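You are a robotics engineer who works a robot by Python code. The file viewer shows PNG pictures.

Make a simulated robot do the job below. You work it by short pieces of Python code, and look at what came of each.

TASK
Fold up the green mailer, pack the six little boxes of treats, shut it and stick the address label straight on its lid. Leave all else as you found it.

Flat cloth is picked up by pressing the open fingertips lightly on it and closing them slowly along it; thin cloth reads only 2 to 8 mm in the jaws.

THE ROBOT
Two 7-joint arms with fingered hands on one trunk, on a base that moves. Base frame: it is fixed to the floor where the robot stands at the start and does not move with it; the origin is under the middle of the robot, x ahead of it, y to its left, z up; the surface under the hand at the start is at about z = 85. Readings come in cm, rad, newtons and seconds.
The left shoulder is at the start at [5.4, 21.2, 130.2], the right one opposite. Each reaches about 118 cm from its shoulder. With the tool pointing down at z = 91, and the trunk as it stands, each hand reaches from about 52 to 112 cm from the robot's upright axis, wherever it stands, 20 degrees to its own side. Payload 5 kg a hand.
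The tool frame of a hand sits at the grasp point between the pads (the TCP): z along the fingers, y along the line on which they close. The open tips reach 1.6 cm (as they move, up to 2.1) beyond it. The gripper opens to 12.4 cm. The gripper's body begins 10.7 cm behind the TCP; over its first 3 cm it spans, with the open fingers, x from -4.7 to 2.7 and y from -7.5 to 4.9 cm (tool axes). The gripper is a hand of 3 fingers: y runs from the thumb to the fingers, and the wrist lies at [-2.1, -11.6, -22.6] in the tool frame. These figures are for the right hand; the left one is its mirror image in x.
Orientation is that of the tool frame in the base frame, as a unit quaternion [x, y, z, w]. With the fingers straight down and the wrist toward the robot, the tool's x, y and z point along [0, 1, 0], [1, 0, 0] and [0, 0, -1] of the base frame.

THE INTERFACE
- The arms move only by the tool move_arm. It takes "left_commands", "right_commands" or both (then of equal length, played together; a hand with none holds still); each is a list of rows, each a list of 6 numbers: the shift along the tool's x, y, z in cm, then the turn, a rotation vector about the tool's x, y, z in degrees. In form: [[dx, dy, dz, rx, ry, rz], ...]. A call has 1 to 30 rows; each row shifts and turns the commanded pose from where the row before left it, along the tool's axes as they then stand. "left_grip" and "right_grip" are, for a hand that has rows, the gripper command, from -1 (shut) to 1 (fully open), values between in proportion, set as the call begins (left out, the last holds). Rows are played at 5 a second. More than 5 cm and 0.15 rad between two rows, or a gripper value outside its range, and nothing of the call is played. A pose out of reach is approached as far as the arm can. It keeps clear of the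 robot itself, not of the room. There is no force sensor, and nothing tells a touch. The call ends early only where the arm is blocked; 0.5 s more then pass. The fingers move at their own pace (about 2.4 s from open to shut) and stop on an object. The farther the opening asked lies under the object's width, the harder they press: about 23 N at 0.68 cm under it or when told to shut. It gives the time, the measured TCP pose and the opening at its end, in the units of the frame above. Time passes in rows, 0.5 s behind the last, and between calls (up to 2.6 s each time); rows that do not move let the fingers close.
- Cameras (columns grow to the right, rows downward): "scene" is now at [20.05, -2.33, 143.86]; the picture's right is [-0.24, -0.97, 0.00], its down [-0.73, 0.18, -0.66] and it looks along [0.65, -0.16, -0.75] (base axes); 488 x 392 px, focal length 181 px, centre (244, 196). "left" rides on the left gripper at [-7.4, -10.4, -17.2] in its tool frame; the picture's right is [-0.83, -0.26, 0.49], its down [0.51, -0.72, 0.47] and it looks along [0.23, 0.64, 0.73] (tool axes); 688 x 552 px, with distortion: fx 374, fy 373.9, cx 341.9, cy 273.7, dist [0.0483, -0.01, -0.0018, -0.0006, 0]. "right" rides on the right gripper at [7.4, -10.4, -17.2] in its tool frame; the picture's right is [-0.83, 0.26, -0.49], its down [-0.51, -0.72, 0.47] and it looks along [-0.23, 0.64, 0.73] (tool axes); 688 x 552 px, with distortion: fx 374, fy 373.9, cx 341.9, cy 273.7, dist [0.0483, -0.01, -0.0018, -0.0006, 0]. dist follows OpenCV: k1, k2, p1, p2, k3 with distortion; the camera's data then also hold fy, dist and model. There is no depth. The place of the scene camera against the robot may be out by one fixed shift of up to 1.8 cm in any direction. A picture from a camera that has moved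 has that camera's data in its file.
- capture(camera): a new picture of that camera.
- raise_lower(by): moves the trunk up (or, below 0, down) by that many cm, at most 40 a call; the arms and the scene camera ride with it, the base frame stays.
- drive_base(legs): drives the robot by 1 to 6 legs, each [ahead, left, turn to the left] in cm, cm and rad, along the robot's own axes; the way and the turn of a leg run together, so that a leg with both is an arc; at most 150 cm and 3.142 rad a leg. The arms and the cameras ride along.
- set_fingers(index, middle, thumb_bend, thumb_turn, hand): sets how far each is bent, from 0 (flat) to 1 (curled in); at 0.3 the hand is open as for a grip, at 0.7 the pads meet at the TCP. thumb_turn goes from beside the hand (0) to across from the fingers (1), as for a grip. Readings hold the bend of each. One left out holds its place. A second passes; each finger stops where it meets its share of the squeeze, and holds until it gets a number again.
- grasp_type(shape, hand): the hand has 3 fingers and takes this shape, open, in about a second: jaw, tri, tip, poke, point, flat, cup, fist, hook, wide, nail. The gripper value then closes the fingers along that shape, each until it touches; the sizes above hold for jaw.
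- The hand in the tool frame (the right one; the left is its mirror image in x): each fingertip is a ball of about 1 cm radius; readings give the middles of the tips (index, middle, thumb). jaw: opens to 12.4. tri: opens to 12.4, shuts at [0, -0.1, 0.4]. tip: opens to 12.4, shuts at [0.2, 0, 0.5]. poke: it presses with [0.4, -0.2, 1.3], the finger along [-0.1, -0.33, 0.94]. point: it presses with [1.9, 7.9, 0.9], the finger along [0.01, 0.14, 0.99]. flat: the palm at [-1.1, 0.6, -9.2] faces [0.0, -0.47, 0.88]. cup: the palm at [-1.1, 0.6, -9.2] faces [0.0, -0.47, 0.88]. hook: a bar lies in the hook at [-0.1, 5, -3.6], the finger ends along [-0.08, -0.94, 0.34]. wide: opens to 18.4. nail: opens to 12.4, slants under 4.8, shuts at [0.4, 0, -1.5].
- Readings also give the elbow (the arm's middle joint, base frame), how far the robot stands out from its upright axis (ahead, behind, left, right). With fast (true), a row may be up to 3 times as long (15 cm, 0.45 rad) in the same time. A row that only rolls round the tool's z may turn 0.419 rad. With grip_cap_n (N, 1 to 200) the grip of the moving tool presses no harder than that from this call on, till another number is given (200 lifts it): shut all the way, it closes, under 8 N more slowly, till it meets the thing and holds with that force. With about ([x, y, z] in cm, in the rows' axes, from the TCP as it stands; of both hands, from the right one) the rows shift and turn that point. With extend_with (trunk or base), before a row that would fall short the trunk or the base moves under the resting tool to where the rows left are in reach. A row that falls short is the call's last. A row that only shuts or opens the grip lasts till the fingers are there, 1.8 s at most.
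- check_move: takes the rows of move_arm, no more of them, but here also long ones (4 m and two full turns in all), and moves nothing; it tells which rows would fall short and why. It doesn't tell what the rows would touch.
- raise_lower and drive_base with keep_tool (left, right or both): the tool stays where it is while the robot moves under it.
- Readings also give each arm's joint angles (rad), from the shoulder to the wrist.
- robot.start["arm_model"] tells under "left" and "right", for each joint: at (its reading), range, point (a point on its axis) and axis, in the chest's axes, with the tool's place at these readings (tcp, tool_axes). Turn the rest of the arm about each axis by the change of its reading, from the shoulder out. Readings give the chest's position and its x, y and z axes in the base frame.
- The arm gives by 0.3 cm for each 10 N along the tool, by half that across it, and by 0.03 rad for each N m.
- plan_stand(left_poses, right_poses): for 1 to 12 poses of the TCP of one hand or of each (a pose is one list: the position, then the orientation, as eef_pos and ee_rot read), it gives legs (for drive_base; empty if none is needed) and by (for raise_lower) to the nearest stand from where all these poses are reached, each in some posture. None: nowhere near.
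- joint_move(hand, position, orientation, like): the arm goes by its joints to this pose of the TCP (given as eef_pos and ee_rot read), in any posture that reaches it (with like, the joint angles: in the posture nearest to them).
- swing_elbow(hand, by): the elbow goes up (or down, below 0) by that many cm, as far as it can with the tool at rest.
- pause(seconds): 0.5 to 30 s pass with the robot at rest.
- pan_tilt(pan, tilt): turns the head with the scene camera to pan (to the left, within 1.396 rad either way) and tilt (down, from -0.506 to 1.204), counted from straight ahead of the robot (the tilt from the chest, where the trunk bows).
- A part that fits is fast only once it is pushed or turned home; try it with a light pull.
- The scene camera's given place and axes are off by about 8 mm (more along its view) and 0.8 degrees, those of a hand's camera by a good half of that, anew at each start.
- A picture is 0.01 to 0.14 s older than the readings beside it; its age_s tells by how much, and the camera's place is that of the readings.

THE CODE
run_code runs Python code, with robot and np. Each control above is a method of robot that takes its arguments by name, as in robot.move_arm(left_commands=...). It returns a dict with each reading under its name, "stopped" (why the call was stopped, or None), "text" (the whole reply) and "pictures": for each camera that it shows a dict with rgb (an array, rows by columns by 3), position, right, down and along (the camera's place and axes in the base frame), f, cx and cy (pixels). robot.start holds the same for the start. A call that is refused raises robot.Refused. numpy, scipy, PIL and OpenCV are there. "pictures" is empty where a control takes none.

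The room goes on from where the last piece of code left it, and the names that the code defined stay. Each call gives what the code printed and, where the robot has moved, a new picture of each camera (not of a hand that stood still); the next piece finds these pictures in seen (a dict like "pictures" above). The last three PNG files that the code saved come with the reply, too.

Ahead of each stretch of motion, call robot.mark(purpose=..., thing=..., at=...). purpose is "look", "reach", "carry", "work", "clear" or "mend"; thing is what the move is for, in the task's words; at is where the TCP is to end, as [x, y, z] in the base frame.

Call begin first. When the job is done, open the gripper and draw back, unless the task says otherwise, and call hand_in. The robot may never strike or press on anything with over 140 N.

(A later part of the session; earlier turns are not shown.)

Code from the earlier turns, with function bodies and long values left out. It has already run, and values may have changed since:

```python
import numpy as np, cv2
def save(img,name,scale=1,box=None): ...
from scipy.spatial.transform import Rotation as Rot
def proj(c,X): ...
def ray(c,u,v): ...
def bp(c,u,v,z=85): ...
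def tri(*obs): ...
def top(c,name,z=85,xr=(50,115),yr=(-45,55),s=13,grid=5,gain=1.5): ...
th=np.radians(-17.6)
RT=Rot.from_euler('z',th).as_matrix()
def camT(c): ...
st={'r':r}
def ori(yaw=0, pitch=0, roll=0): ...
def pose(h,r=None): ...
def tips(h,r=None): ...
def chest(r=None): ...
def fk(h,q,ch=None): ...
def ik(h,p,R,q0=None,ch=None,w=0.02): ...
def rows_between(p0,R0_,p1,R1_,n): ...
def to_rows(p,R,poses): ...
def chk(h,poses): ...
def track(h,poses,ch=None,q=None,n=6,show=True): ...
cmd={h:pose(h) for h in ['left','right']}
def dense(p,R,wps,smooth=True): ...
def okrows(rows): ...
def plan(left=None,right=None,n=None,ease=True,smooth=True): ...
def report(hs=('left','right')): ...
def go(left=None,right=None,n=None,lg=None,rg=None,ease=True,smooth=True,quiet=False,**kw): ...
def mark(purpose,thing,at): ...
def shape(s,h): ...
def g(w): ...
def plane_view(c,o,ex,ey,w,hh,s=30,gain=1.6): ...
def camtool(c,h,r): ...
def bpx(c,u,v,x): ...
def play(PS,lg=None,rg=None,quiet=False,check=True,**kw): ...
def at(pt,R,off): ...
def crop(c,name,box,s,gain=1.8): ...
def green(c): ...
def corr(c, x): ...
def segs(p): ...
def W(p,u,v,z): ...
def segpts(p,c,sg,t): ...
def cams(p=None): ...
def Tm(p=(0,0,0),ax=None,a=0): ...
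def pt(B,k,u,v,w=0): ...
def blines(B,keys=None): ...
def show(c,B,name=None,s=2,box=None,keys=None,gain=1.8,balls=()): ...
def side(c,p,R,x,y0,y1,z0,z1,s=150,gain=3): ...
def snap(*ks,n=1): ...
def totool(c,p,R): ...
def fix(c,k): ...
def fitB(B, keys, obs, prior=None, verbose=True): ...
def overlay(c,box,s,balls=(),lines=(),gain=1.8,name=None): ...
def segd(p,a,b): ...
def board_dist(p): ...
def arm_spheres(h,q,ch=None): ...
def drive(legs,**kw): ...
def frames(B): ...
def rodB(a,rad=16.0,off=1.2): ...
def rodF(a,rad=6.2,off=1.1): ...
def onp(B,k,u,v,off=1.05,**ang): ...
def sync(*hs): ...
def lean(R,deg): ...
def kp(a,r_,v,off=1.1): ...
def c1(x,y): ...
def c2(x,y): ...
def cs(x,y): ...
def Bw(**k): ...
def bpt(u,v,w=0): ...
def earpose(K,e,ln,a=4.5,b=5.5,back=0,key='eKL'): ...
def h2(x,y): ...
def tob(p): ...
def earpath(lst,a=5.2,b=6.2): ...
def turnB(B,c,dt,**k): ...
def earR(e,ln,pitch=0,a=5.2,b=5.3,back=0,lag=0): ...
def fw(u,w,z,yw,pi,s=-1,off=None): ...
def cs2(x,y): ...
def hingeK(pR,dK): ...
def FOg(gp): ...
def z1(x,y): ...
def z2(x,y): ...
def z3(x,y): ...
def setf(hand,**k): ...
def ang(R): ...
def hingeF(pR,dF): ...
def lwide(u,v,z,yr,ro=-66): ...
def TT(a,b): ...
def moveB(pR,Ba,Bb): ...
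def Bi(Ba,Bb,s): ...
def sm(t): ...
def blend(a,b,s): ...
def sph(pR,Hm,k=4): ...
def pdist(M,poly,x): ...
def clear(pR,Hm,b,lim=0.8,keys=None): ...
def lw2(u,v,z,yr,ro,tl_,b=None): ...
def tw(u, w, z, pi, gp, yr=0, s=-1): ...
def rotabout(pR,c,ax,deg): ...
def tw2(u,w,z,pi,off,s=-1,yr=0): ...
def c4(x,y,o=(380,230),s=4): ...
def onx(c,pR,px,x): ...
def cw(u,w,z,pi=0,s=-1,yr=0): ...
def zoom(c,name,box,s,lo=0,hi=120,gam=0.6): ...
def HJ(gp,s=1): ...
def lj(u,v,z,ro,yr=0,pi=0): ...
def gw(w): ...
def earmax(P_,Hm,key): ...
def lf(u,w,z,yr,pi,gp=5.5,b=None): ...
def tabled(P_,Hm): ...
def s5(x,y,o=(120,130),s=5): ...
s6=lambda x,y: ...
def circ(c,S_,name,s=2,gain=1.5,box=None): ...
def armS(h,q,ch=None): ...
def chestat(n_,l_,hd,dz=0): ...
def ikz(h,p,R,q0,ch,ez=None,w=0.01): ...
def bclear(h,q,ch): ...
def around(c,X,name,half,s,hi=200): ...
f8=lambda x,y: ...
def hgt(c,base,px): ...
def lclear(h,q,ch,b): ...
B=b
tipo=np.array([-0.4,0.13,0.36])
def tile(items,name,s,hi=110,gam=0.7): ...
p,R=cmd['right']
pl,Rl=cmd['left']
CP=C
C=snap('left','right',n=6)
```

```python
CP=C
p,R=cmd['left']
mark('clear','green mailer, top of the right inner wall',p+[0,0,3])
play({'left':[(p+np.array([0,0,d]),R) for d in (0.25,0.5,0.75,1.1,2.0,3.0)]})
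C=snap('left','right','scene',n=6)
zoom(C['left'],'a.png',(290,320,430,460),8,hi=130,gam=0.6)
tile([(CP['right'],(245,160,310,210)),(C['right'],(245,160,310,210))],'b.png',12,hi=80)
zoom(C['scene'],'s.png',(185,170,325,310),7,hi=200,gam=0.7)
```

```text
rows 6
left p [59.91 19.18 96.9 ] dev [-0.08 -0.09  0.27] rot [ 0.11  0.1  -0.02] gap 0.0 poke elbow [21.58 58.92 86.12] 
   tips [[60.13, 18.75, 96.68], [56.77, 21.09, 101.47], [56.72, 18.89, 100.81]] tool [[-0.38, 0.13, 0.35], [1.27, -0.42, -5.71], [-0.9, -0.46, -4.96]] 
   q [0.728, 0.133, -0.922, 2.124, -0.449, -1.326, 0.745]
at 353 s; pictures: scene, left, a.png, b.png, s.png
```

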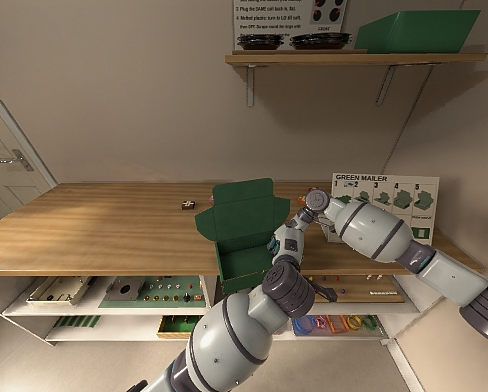

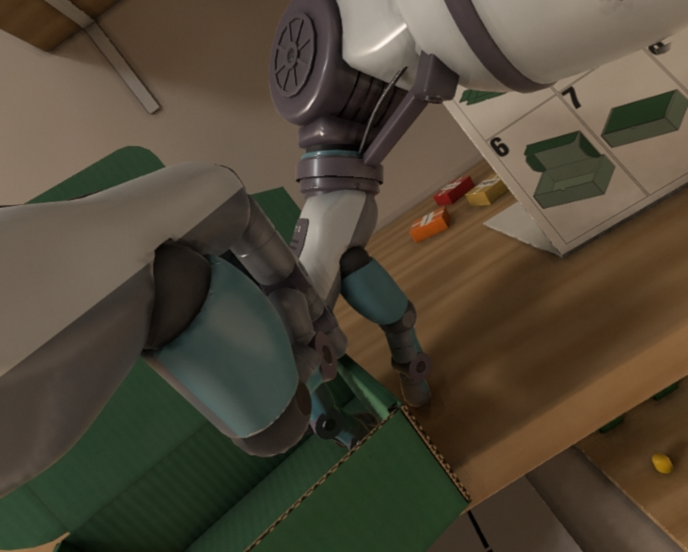

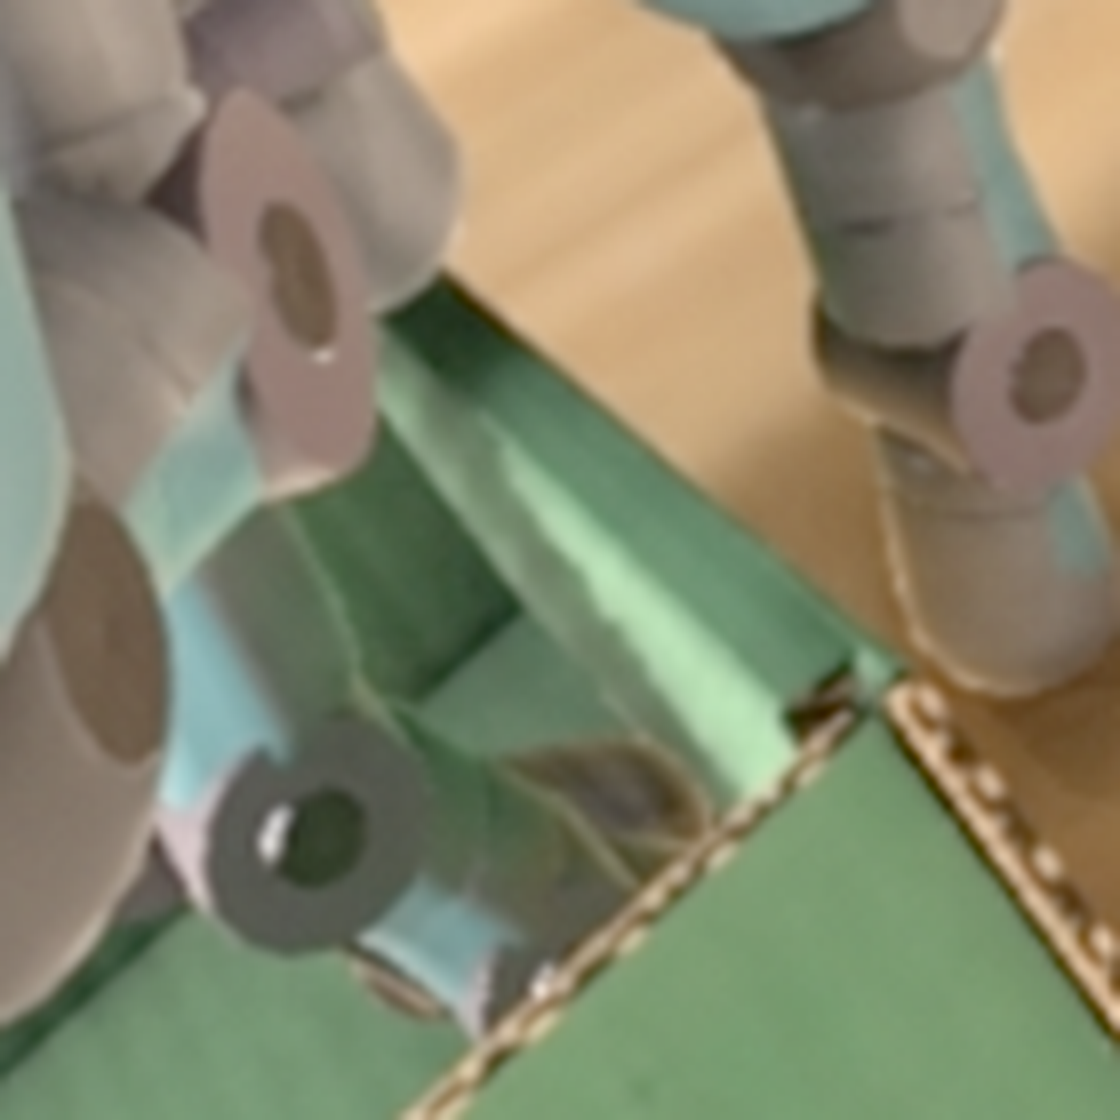

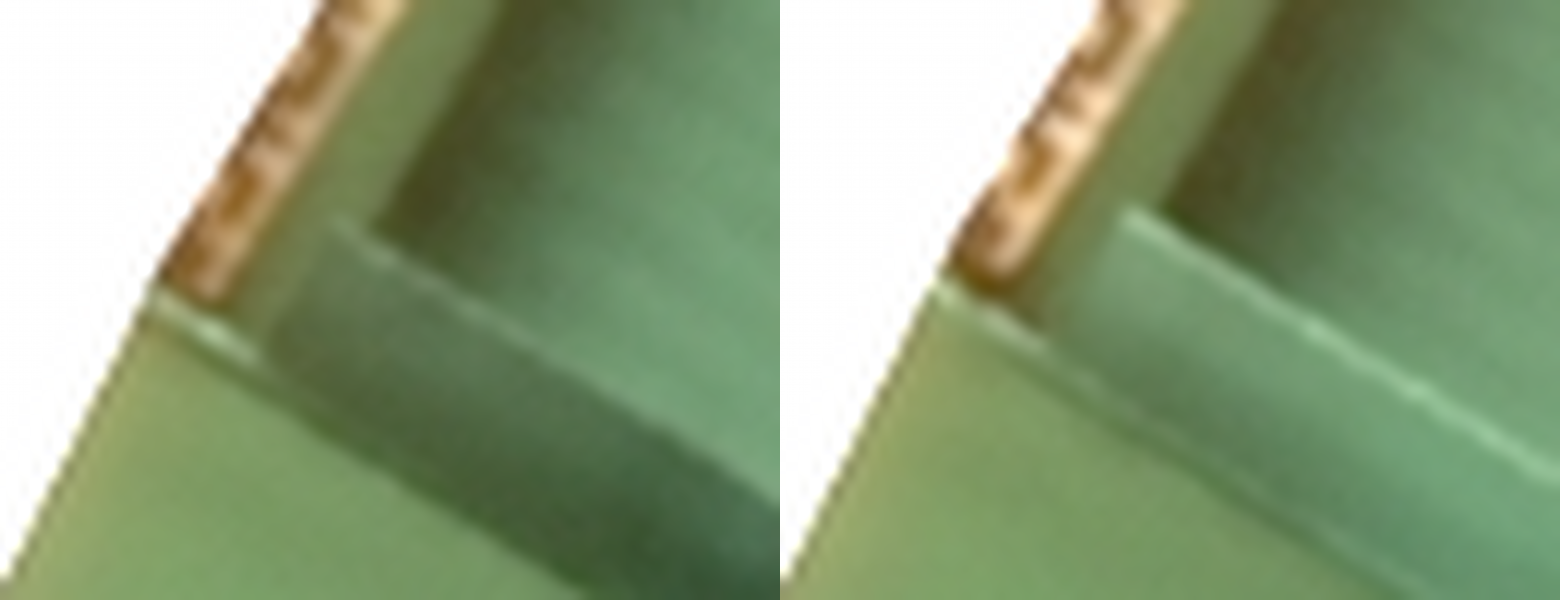

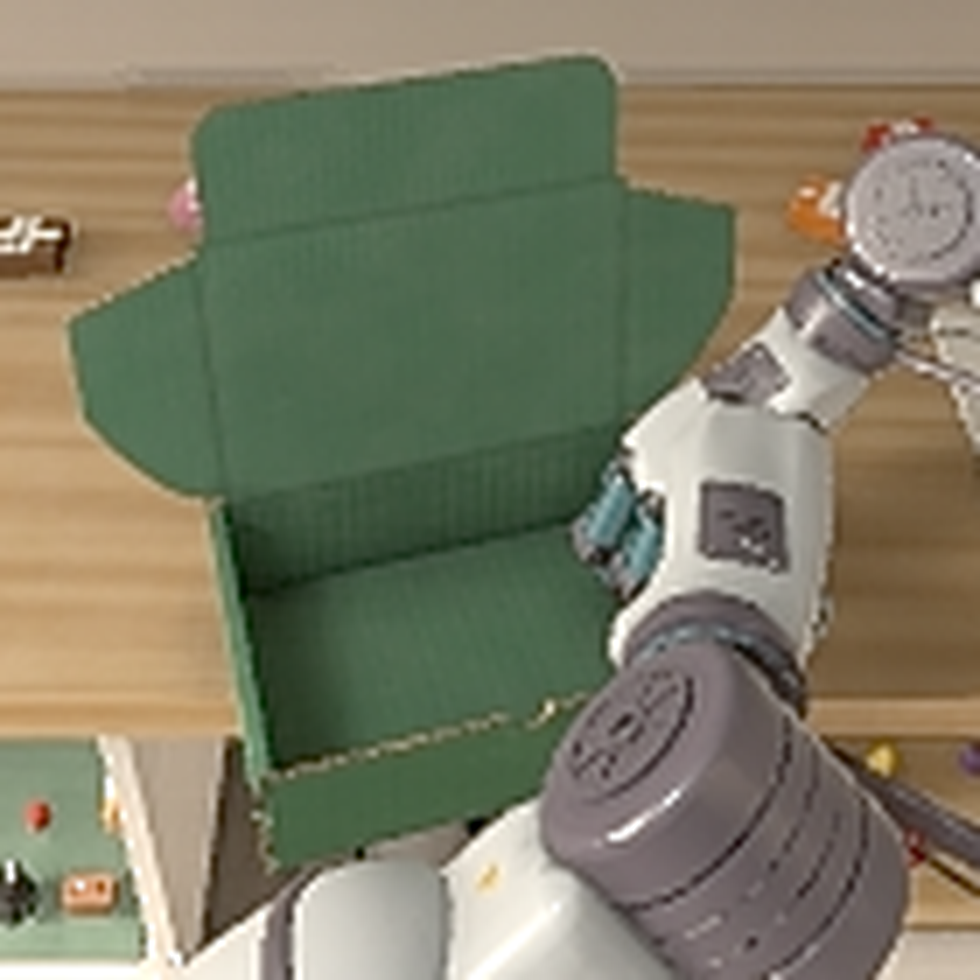

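```python
B.update(z=85.2,roll=0,x=61.3,y=31.2,t=17)
show(C['right'],B,'r.png',2); show(C['left'],B,'l.png',2); show(C['scene'],B,'s.png',6,box=(185,170,325,310))
for q in ([0.1,0.25,0,1.9,0,-0.4,0],[0.0,0.25,-0.2,1.9,0.2,-0.7,0],[-0.1,0.25,-0.2,2.0,0.3,-0.9,0]):
    p,R,J=fk('right',np.array(q),chestat(0,0,0)); print(q,p,ang(R),'el',J[3],'wr',J[5])
```

```text
[0.1, 0.25, 0, 1.9, 0, -0.4, 0] [ 62.94 -29.73  71.11] [  3.7  33.4 -13.8] el [ -3.37 -32.91  84.68] wr [ 40.85 -30.27  83.7 ]
[0.0, 0.25, -0.2, 1.9, 0.2, -0.7, 0] [ 47.78 -14.59  58.04] [15.   8.3  2.4] el [ -8.02 -32.21  85.63] wr [ 34.34 -21.3   78.57]
[-0.1, 0.25, -0.2, 2.0, 0.3, -0.9, 0] [ 38.14 -11.94  57.79] [15.4 -3.   9.8] el [-12.42 -32.21  87.17] wr [ 29.74 -20.5   80.22]
at 353 s; pictures: r.png, l.png, s.png
```

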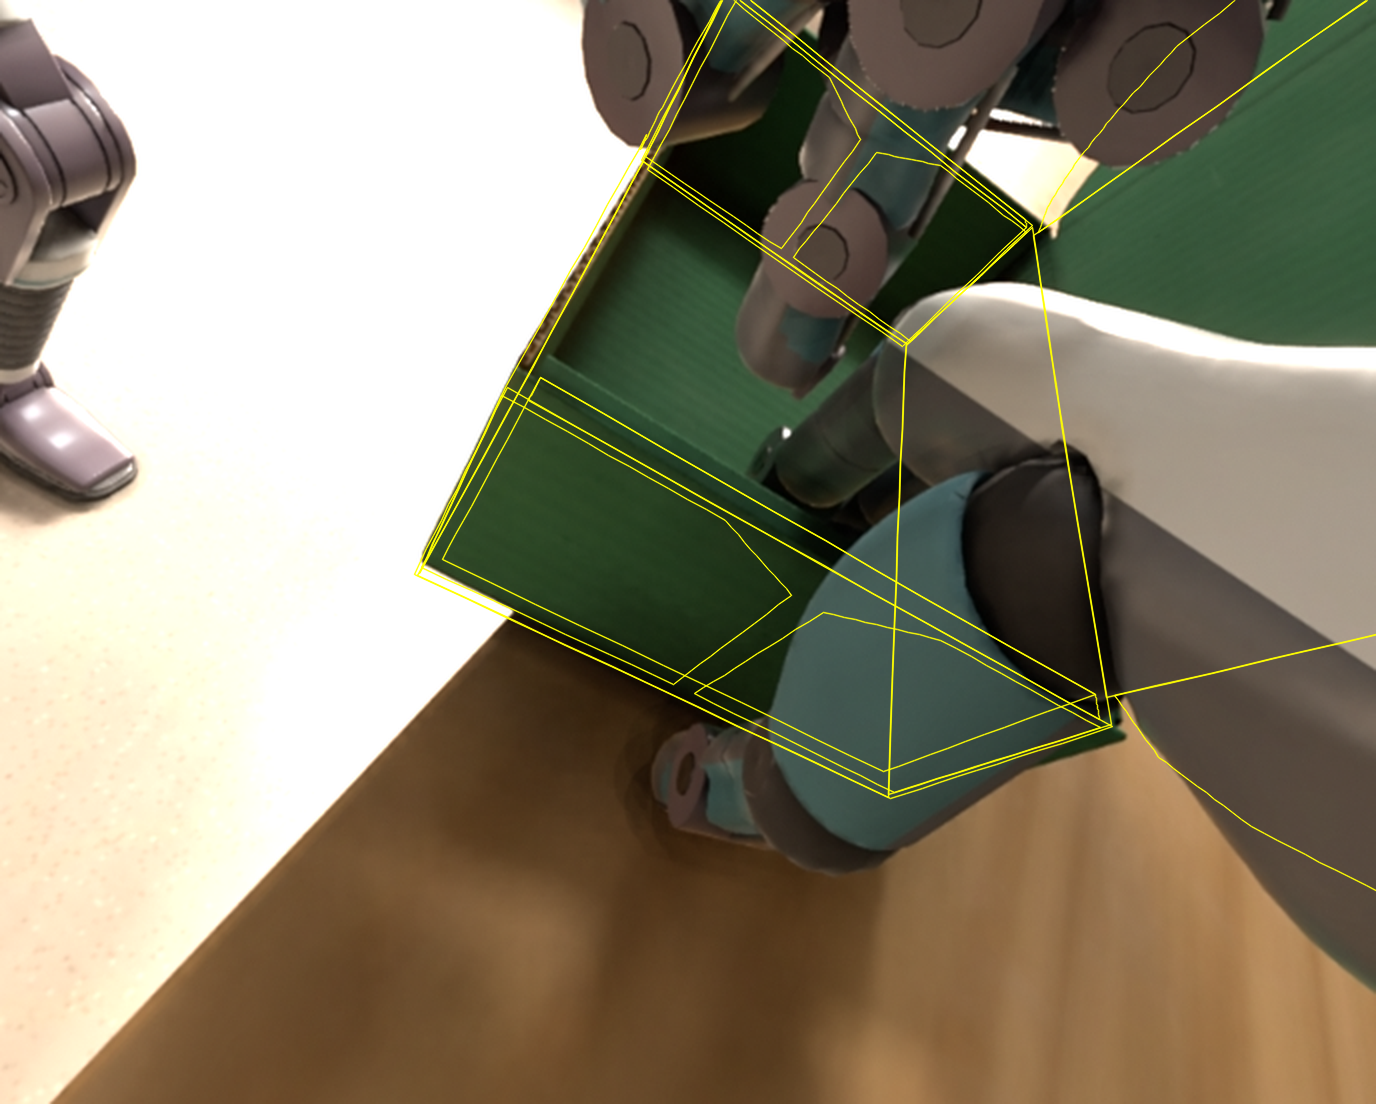

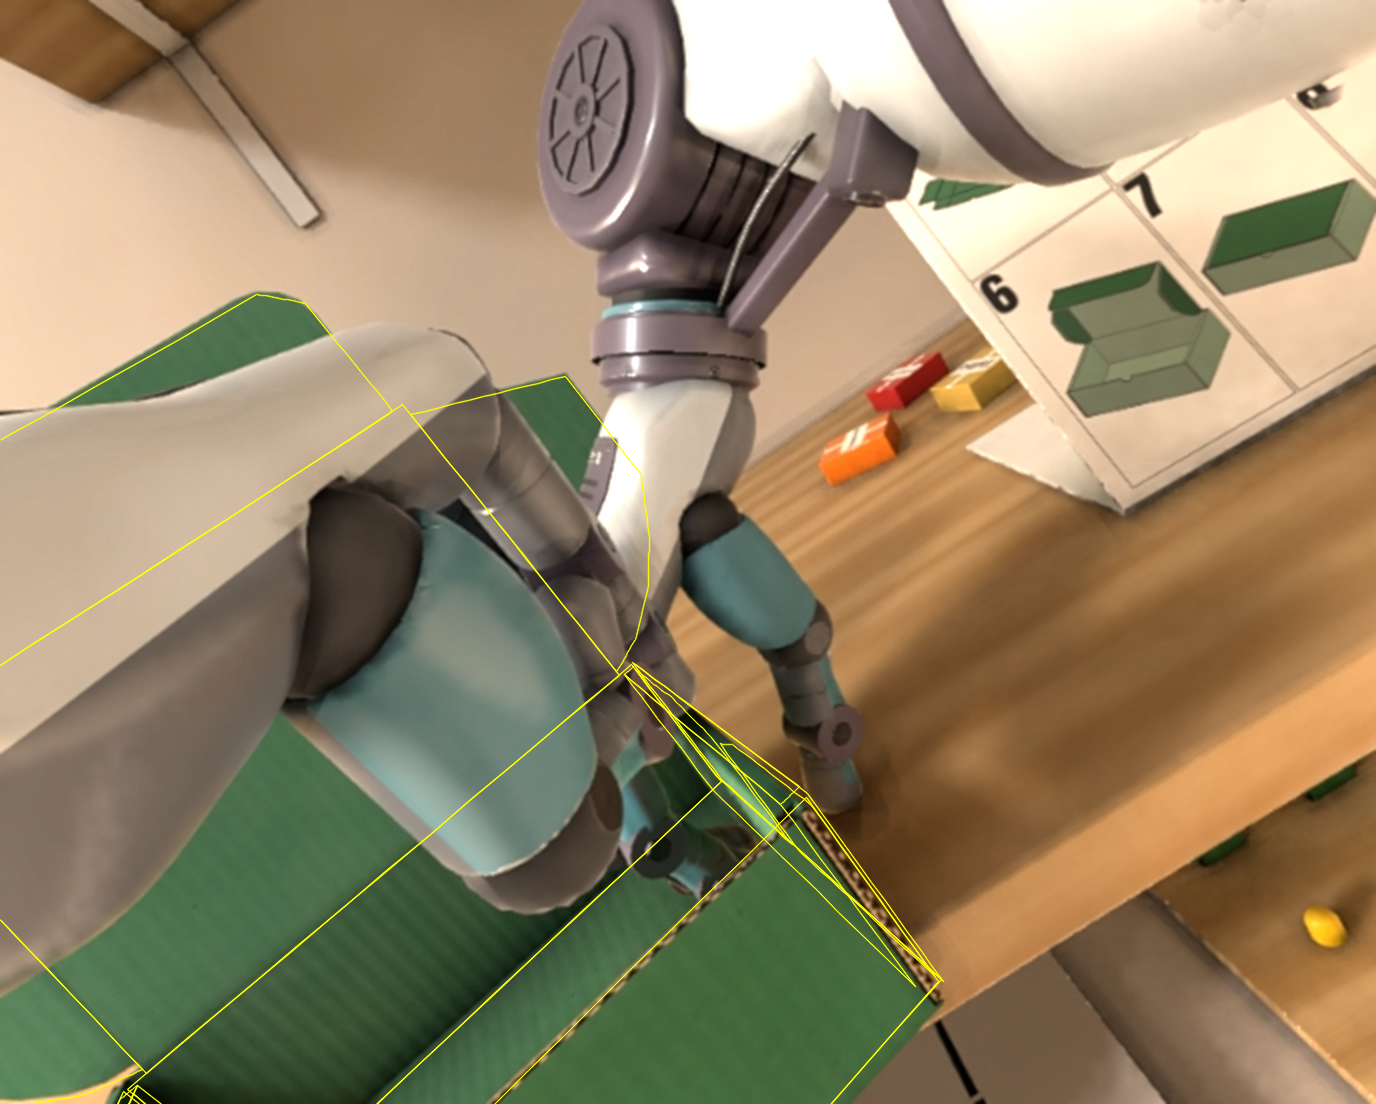

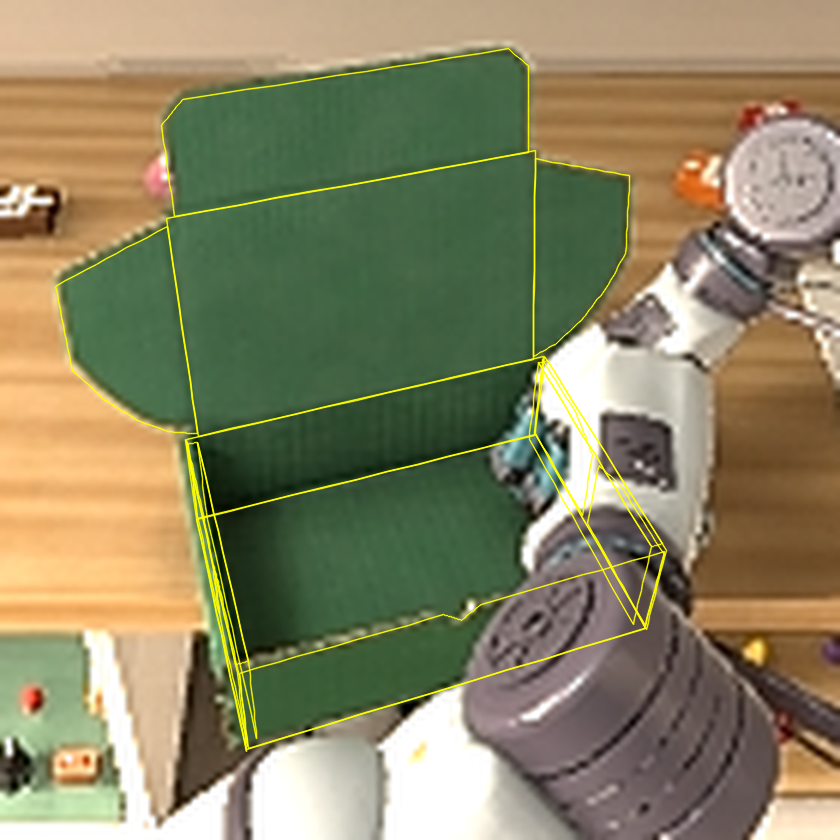

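```python
B.update(x=61.4,y=31.7,t=16.5)
def rob():
    a=np.array(st['r']['robot x, y, heading']); return RT.T@np.r_[a[:2],0], np.degrees(a[2]-th)
def rel(P,yaw,pitch,roll=0):
    o,hd=rob(); return (o+Rot.from_euler('z',hd,degrees=True).apply(np.array(P,float)),ori(yaw+hd,pitch,roll))
pr,Rr_=cmd['right']; print(pr,rob())
wr=[(pr+[-0.1,0.3,2.5],Rr_),(pr+[-0.3,0.2,9.5],ori(102,3,0)),(np.array([56,15.5,100.0]),ori(82,22,0)),rel((43,-20,101),45,52)]
track('right',wr)
Rp=ori(2,25,0)
tipin=bpt(6.4,0.8,3.6)
pl,Rl=cmd['left']
wl=[(pl+[-1.5,5,1],ori(-9,31,0)),at(bpt(-2,0,12.5),ori(-3,28,0),tipo),at(bpt(4,0.8,7.5),Rp,tipo),at(tipin,Rp,tipo)]
track('left',wl)
PK={'i':[(-0.42,0.15,0.35,1),(-0.5,1.2,-1.5,1.05),(-0.6,2.9,-4,1.15),(-0.5,4.8,-9,1.5)],'m':[(1.27,-0.4,-5.7,1),(1.5,1.5,-4,1.1),(1.8,4.2,-4.3,1.2),(1.9,4.8,-9,1.5)],'t':[(-0.9,-0.46,-4.96,1.05),(-0.6,-2.4,-3.6,1.25),(0,-5.2,-5.6,1.5),(0,-3.9,-9,1.95),(-0.5,-3.3,-12.3,2),(1.2,-5.5,-13,2.5),(1.5,-7.5,-18,4.3),(2.1,-11.6,-22.6,5.2)]}
PS=plan(left=wl)
for q in PS['left']: print(q[0],ang(q[1]),clear(q,PK,B,1.5))
for q in plan(right=wr)['right'][:6]: print(q[0],ang(q[1]),clear(q,HJ(2.4,1),B,1.0))
```

```text
[64.93 18.91 86.7 ] (array([-2.47, 34.28,  0.  ]), np.float64(0.6977450436407182))
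right [64.83 19.21 89.2 ] err 0.00 q [ 1.27  0.76 -0.99  1.61  1.69 -1.38 -1.14] elbow [ 33.63 -17.36 109.17] wrist [ 69.56   8.44 111.75]
right [64.63 19.11 96.2 ] err 0.00 q [ 1.32  0.79 -0.94  1.66  1.77 -1.42 -1.07] elbow [ 33.86 -18.51 111.3 ] wrist [ 69.37   7.1  118.11]
right [ 56.   15.5 100. ] err 0.00 q [ 0.98  1.13 -0.71  1.98  2.02 -0.96 -0.97] elbow [ 19.05 -28.84 113.29] wrist [ 55.44  -3.79 116.57]
right [ 40.77  14.8  101.  ] err 0.00 q [-0.43  0.93  0.28  2.47  2.34 -0.23 -1.51] elbow [-13.71 -26.07 108.37] wrist [ 24.91  -4.5  105.77]
left [58.5  24.27 97.63] err 0.00 q [ 0.7   0.19 -0.87  2.22 -0.4  -1.39  0.72] elbow [20.46 62.23 86.19] wrist [ 37.56  29.75 111.  ]
left [59.22 31.55 97.96] err 0.00 q [ 0.69  0.26 -0.77  2.28 -0.35 -1.48  0.72] elbow [19.77 65.4  86.52] wrist [ 38.55  34.77 112.44]
left [64.72 33.99 92.97] err 0.00 q [ 0.7   0.25 -0.72  2.12 -0.34 -1.41  0.77] elbow [20.37 65.44 86.76] wrist [ 44.64  35.43 108.52]
left [67.03 34.68 89.07] err 0.00 q [ 0.68  0.27 -0.71  2.03 -0.34 -1.31  0.81] elbow [19.79 66.2  86.71] wrist [ 46.94  36.11 104.62]
[58.79 22.29 97.36] [-9.8 31.8 -0. ] {}
[58.58 26.77 97.79] [-7.1 30.1 -0. ] {}
[59.2  31.49 97.96] [-3.1 28.  -0. ] {}
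[62.36 33.3  95.47] [ 0.1 26.2 -0. ] {}
[65.47 34.24 91.93] [ 2. 25.  0.] {'Lid:m2.00': 0.75}
[67.03 34.68 89.07] [ 2. 25.  0.] {'K:i1.75': 0.13, 'Lid:i2.00': 0.13, 'K:m1.50': 0.01, 'Lid:m2.00': -1.24}
[64.82 19.21 89.47] [103.2   0.1  -0. ] {'eFR:i0.00': 0.72, 'SR:i0.00': 0.82, 's2R:i0.00': 0.12, 'eKR:m0.00': 0.58, 'SR:m0.00': 0.68, 's2R:m0.00': -0.02}
[64.74 19.18 93.42] [102.6   1.6  -0. ] {'eFR:i0.00': 1.0, 'SR:i0.00': 0.83, 's1R:i0.00': 0.13, 's2R:i0.00': 0.13, 'eKR:m0.00': 0.78, 'SR:m0.00': 0.67, 's1R:m0.00': -0.03, 's2R:m0.00': -0.03}
[64.58 19.08 96.46] [101.2   3.7  -0.1] {}
[63.12 18.28 97.99] [95.8  8.9 -0.7] {}
[60.23 16.85 99.15] [90.  14.4 -0.8] {}
[56.94 15.66 99.87] [84.  20.1 -0.3] {}
at 353 s; pictures: none, as the robot has not moved
```

```python
Rp=ori(8,38,0); tipin=bpt(6.3,0.8,4.6)
wl=[(pl+[-1.5,5,1],ori(-8,33,0)),at(bpt(-2,0,12.5),ori(0,35,0),tipo),at(bpt(3.5,0.8,8),Rp,tipo),at(tipin,Rp,tipo)]
track('left',wl)
for q in plan(left=wl)['left']+[at(bpt(7,0.8,4.6),ori(8,38,0),tipo)]: print(q[0],ang(q[1]),clear(q,PK,B,2))
print(clear(at(bpt(7,0.8,4.6),ori(8+10,38,0),tipo),PK,B,2))
pk=rel((43,-20,101),45,52); print(pk[0])
for seed in ([0,0.3,-0.3,2.3,0.5,-0.3,0],[0,0.4,0,2.3,1.2,-0.5,-0.5]):
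  for ez in (86,90):
    q,e=ikz('right',*pk,seed,chest(),ez); J=fk('right',q)[2]; print(q,e,J[3]-rob()[0],J[5]-rob()[0])
```

```text
left [58.5  24.27 97.63] err 0.00 q [ 0.69  0.2  -0.89  2.22 -0.46 -1.37  0.75] elbow [19.84 62.27 85.95] wrist [ 37.02  29.44 110.24]
left [59.17 31.53 97.92] err 0.00 q [ 0.64  0.26 -0.82  2.27 -0.54 -1.39  0.8 ] elbow [17.61 65.63 85.78] wrist [ 36.75  33.67 109.76]
left [64.15 33.81 93.4 ] err 0.00 q [ 0.62  0.25 -0.8   2.11 -0.69 -1.32  0.94] elbow [17.05 64.97 85.45] wrist [ 41.07  32.72 104.05]
left [66.84 34.61 90.  ] err 0.00 q [ 0.63  0.26 -0.79  2.02 -0.69 -1.24  1.  ] elbow [17.23 65.69 85.67] wrist [ 43.76  33.52 100.65]
[58.82 22.18 97.34] [-9.3 33.   0. ] {}
[58.56 26.44 97.76] [-5.8 33.6  0. ] {}
[59.08 31.22 97.92] [-0.6 34.8  0. ] {}
[61.78 33.09 95.78] [ 4.7 36.8  0.1] {}
[64.97 34.09 92.48] [ 8. 38.  0.] {}
[66.84 34.61 90.  ] [ 8. 38.  0.] {'K:i0.00': 0.77, 'Lid:i1.25': 1.16, 'K:m1.50': 1.75, 'Lid:m2.00': 0.49, 'F:t5.25': 1.59}
[67.51 34.81 90.  ] [ 8. 38.  0.] {'K:i0.00': 0.07, 'Lid:i1.25': 0.47, 'K:m1.50': 1.27, 'Lid:m2.00': -0.2, 'F:t5.50': 1.72}
{'K:i0.00': 0.07, 'Lid:i1.25': 0.45, 'K:m1.50': 1.51, 'Lid:m2.00': 0.17, 'F:t5.25': 1.65}
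[ 40.77  14.8  101.  ]
[-0.07  0.14  0.49  2.46 -1.52  1.09  2.18] 0.21836851922696868 [-11.22 -29.81  86.18] [ 27.57 -38.97 105.53]
[-0.17  0.34  0.41  2.46 -1.45  0.86  2.16] 0.21862313516405016 [-13.97 -38.63  90.11] [ 27.57 -38.97 105.53]
[-0.07  0.14  0.49  2.46  1.62 -1.1  -0.96] 0.2188391917499633 [-11.08 -29.49  86.06] [ 27.57 -38.97 105.54]
[-0.16  0.34  0.41  2.46  1.69 -0.87 -0.98] 0.2186011132126426 [-13.93 -38.45  90.01] [ 27.57 -38.97 105.54]
at 353 s; pictures: none, as the robot has not moved
```

```python
Rp=ori(9,43,0); tipin=bpt(6.3,0.8,5.2)
print(clear(at(bpt(7,0.8,5.2),ori(9,43,0),tipo),PK,B,2))
pk=rel((46,-20,99),40,50); qk,e=ikz('right',*pk,[-0.05,0.25,0.4,2.35,1.6,-1.0,-0.95],chest(),86); print(qk,e)
over=at(bpt(-2,0,12.5),ori(2,38,0),tipo)
mark('clear','green mailer, right side wall',[58,15,100])
PL_=plan(left=[(pl+[-1.5,5,1],ori(-8,33,0)),over],n=5)['left']
cm=cmd['right']; first=[(pr+[-0.15,0.6,0.3],Rr_),(pr+[-0.2,0.9,1.2],Rr_)]
cmd['right']=first[-1]; PR_=first+plan(right=[(pr+[-0.35,0.8,9.5],ori(102,3,0)),(np.array([58,14.5,100.5]),ori(88,18,0))])['right']; cmd['right']=cm
PL_+= [PL_[-1]]*(len(PR_)-len(PL_))
play({'left':PL_,'right':PR_})
C=snap('left','right','scene',n=6)
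show(C['right'],B,'r.png',2); show(C['left'],B,'l.png',2); show(C['scene'],B,'s.png',6,box=(185,170,325,310))
```

```text
{'K:i0.00': 0.09, 'Lid:i1.00': 0.67, 'Lid:m2.00': 0.47, 'K:m1.25': 1.97, 'F:t5.50': 0.94}
[-0.06  0.15  0.42  2.45  1.47 -1.   -0.91] 0.00018157919881004353
rows 7
left p [58.91 31.43 98.09] dev [-0.23 -0.09  0.19] rot [0.02 0.02 0.05] gap 0.0 poke elbow [17.02 65.21 85.29] 
   tips [[59.24, 31.07, 97.89], [55.02, 32.56, 102.33], [55.53, 30.41, 101.72]] tool [[-0.38, 0.13, 0.35], [1.27, -0.42, -5.71], [-0.9, -0.46, -4.96]] 
   q [0.628, 0.26, -0.85, 2.269, -0.63, -1.388, 0.838]
right p [ 57.99  14.3  100.62] dev [-0.01 -0.2   0.12] rot [-0.06  0.24  0.41] gap 3.22 fingers elbow [ 22.64 -27.39 112.72] 
   tips [[57.15, 16.82, 100.78], [59.59, 16.7, 100.91], [58.2, 12.38, 99.63]] tool [[0.91, 2.42, 0.62], [-1.53, 2.41, 0.47], [-0.27, -2.13, 0.35]] 
   q [1.089, 1.059, -0.74, 1.885, 2.007, -1.147, -1.011]
at 356 s; pictures: scene, right, left, r.png, l.png, s.png
```

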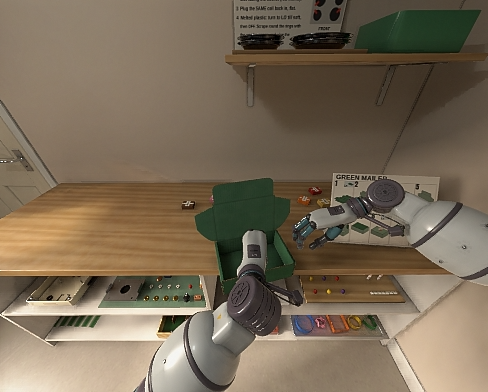

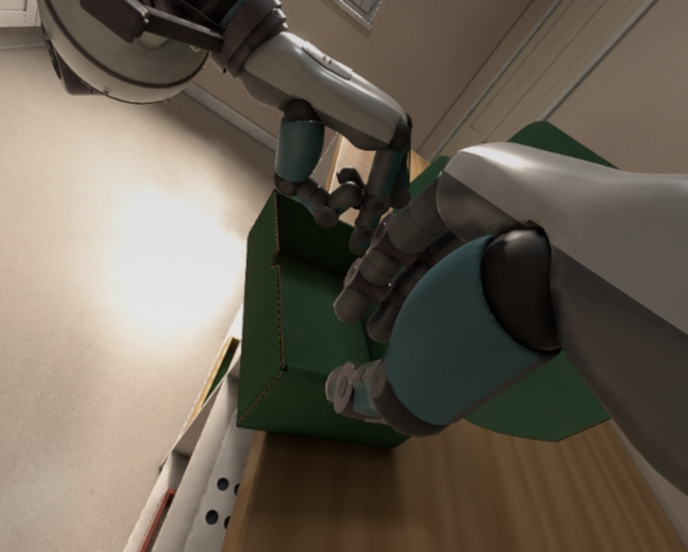

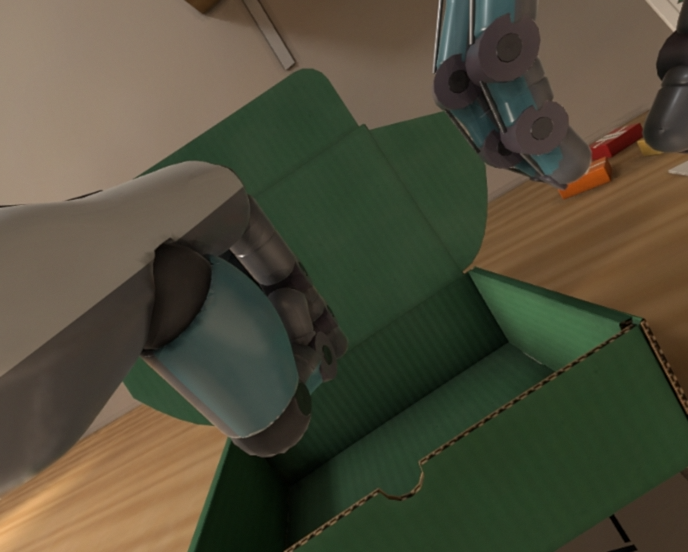

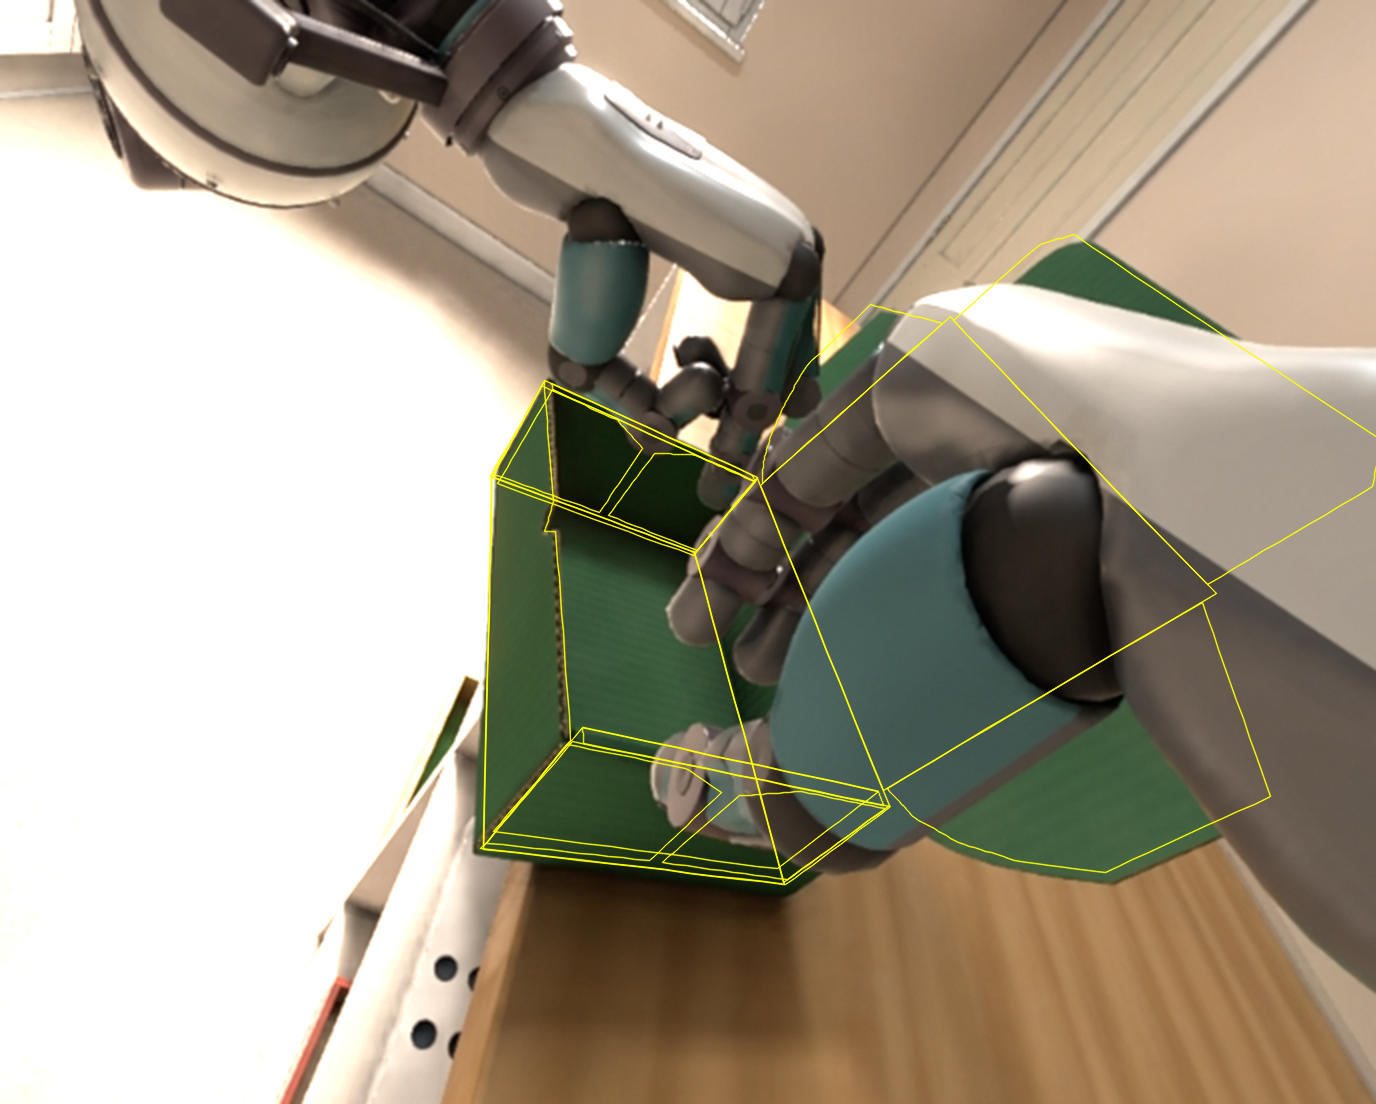

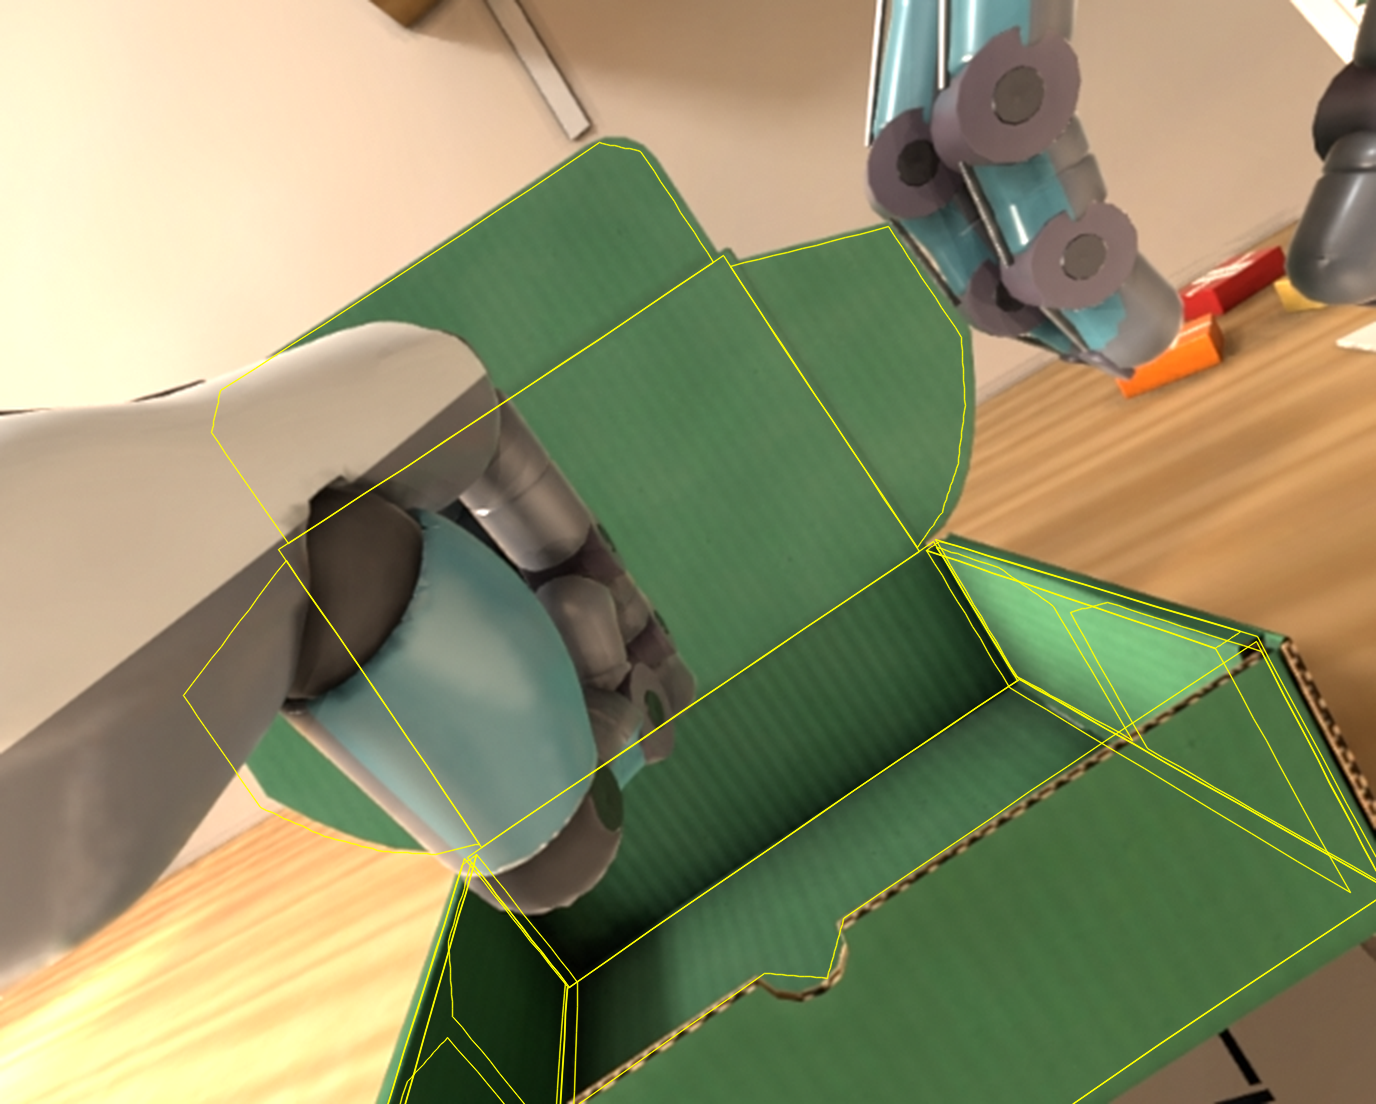

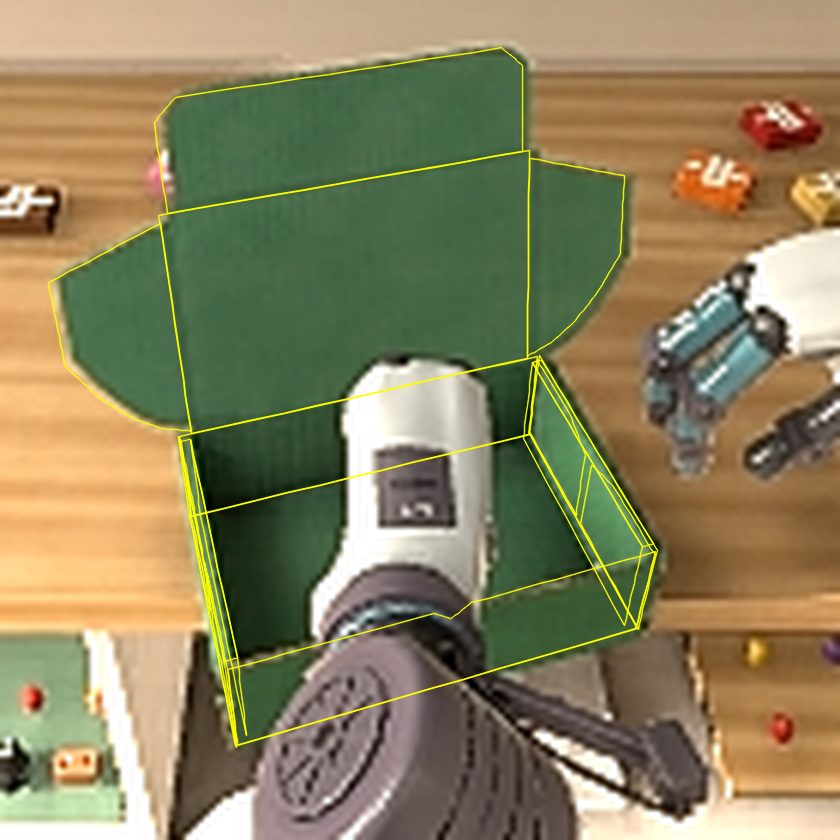

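```python
C=snap('left','right',n=12)
zoom(C['left'],'a.png',(455,255,665,395),7,hi=120,gam=0.6)
zoom(C['left'],'b.png',(180,420,340,552),8,hi=45,gam=0.6)
zoom(C['right'],'c.png',(235,175,375,295),10,hi=50,gam=0.6)
```

```text
at 356 s; pictures: a.png, b.png, c.png
```

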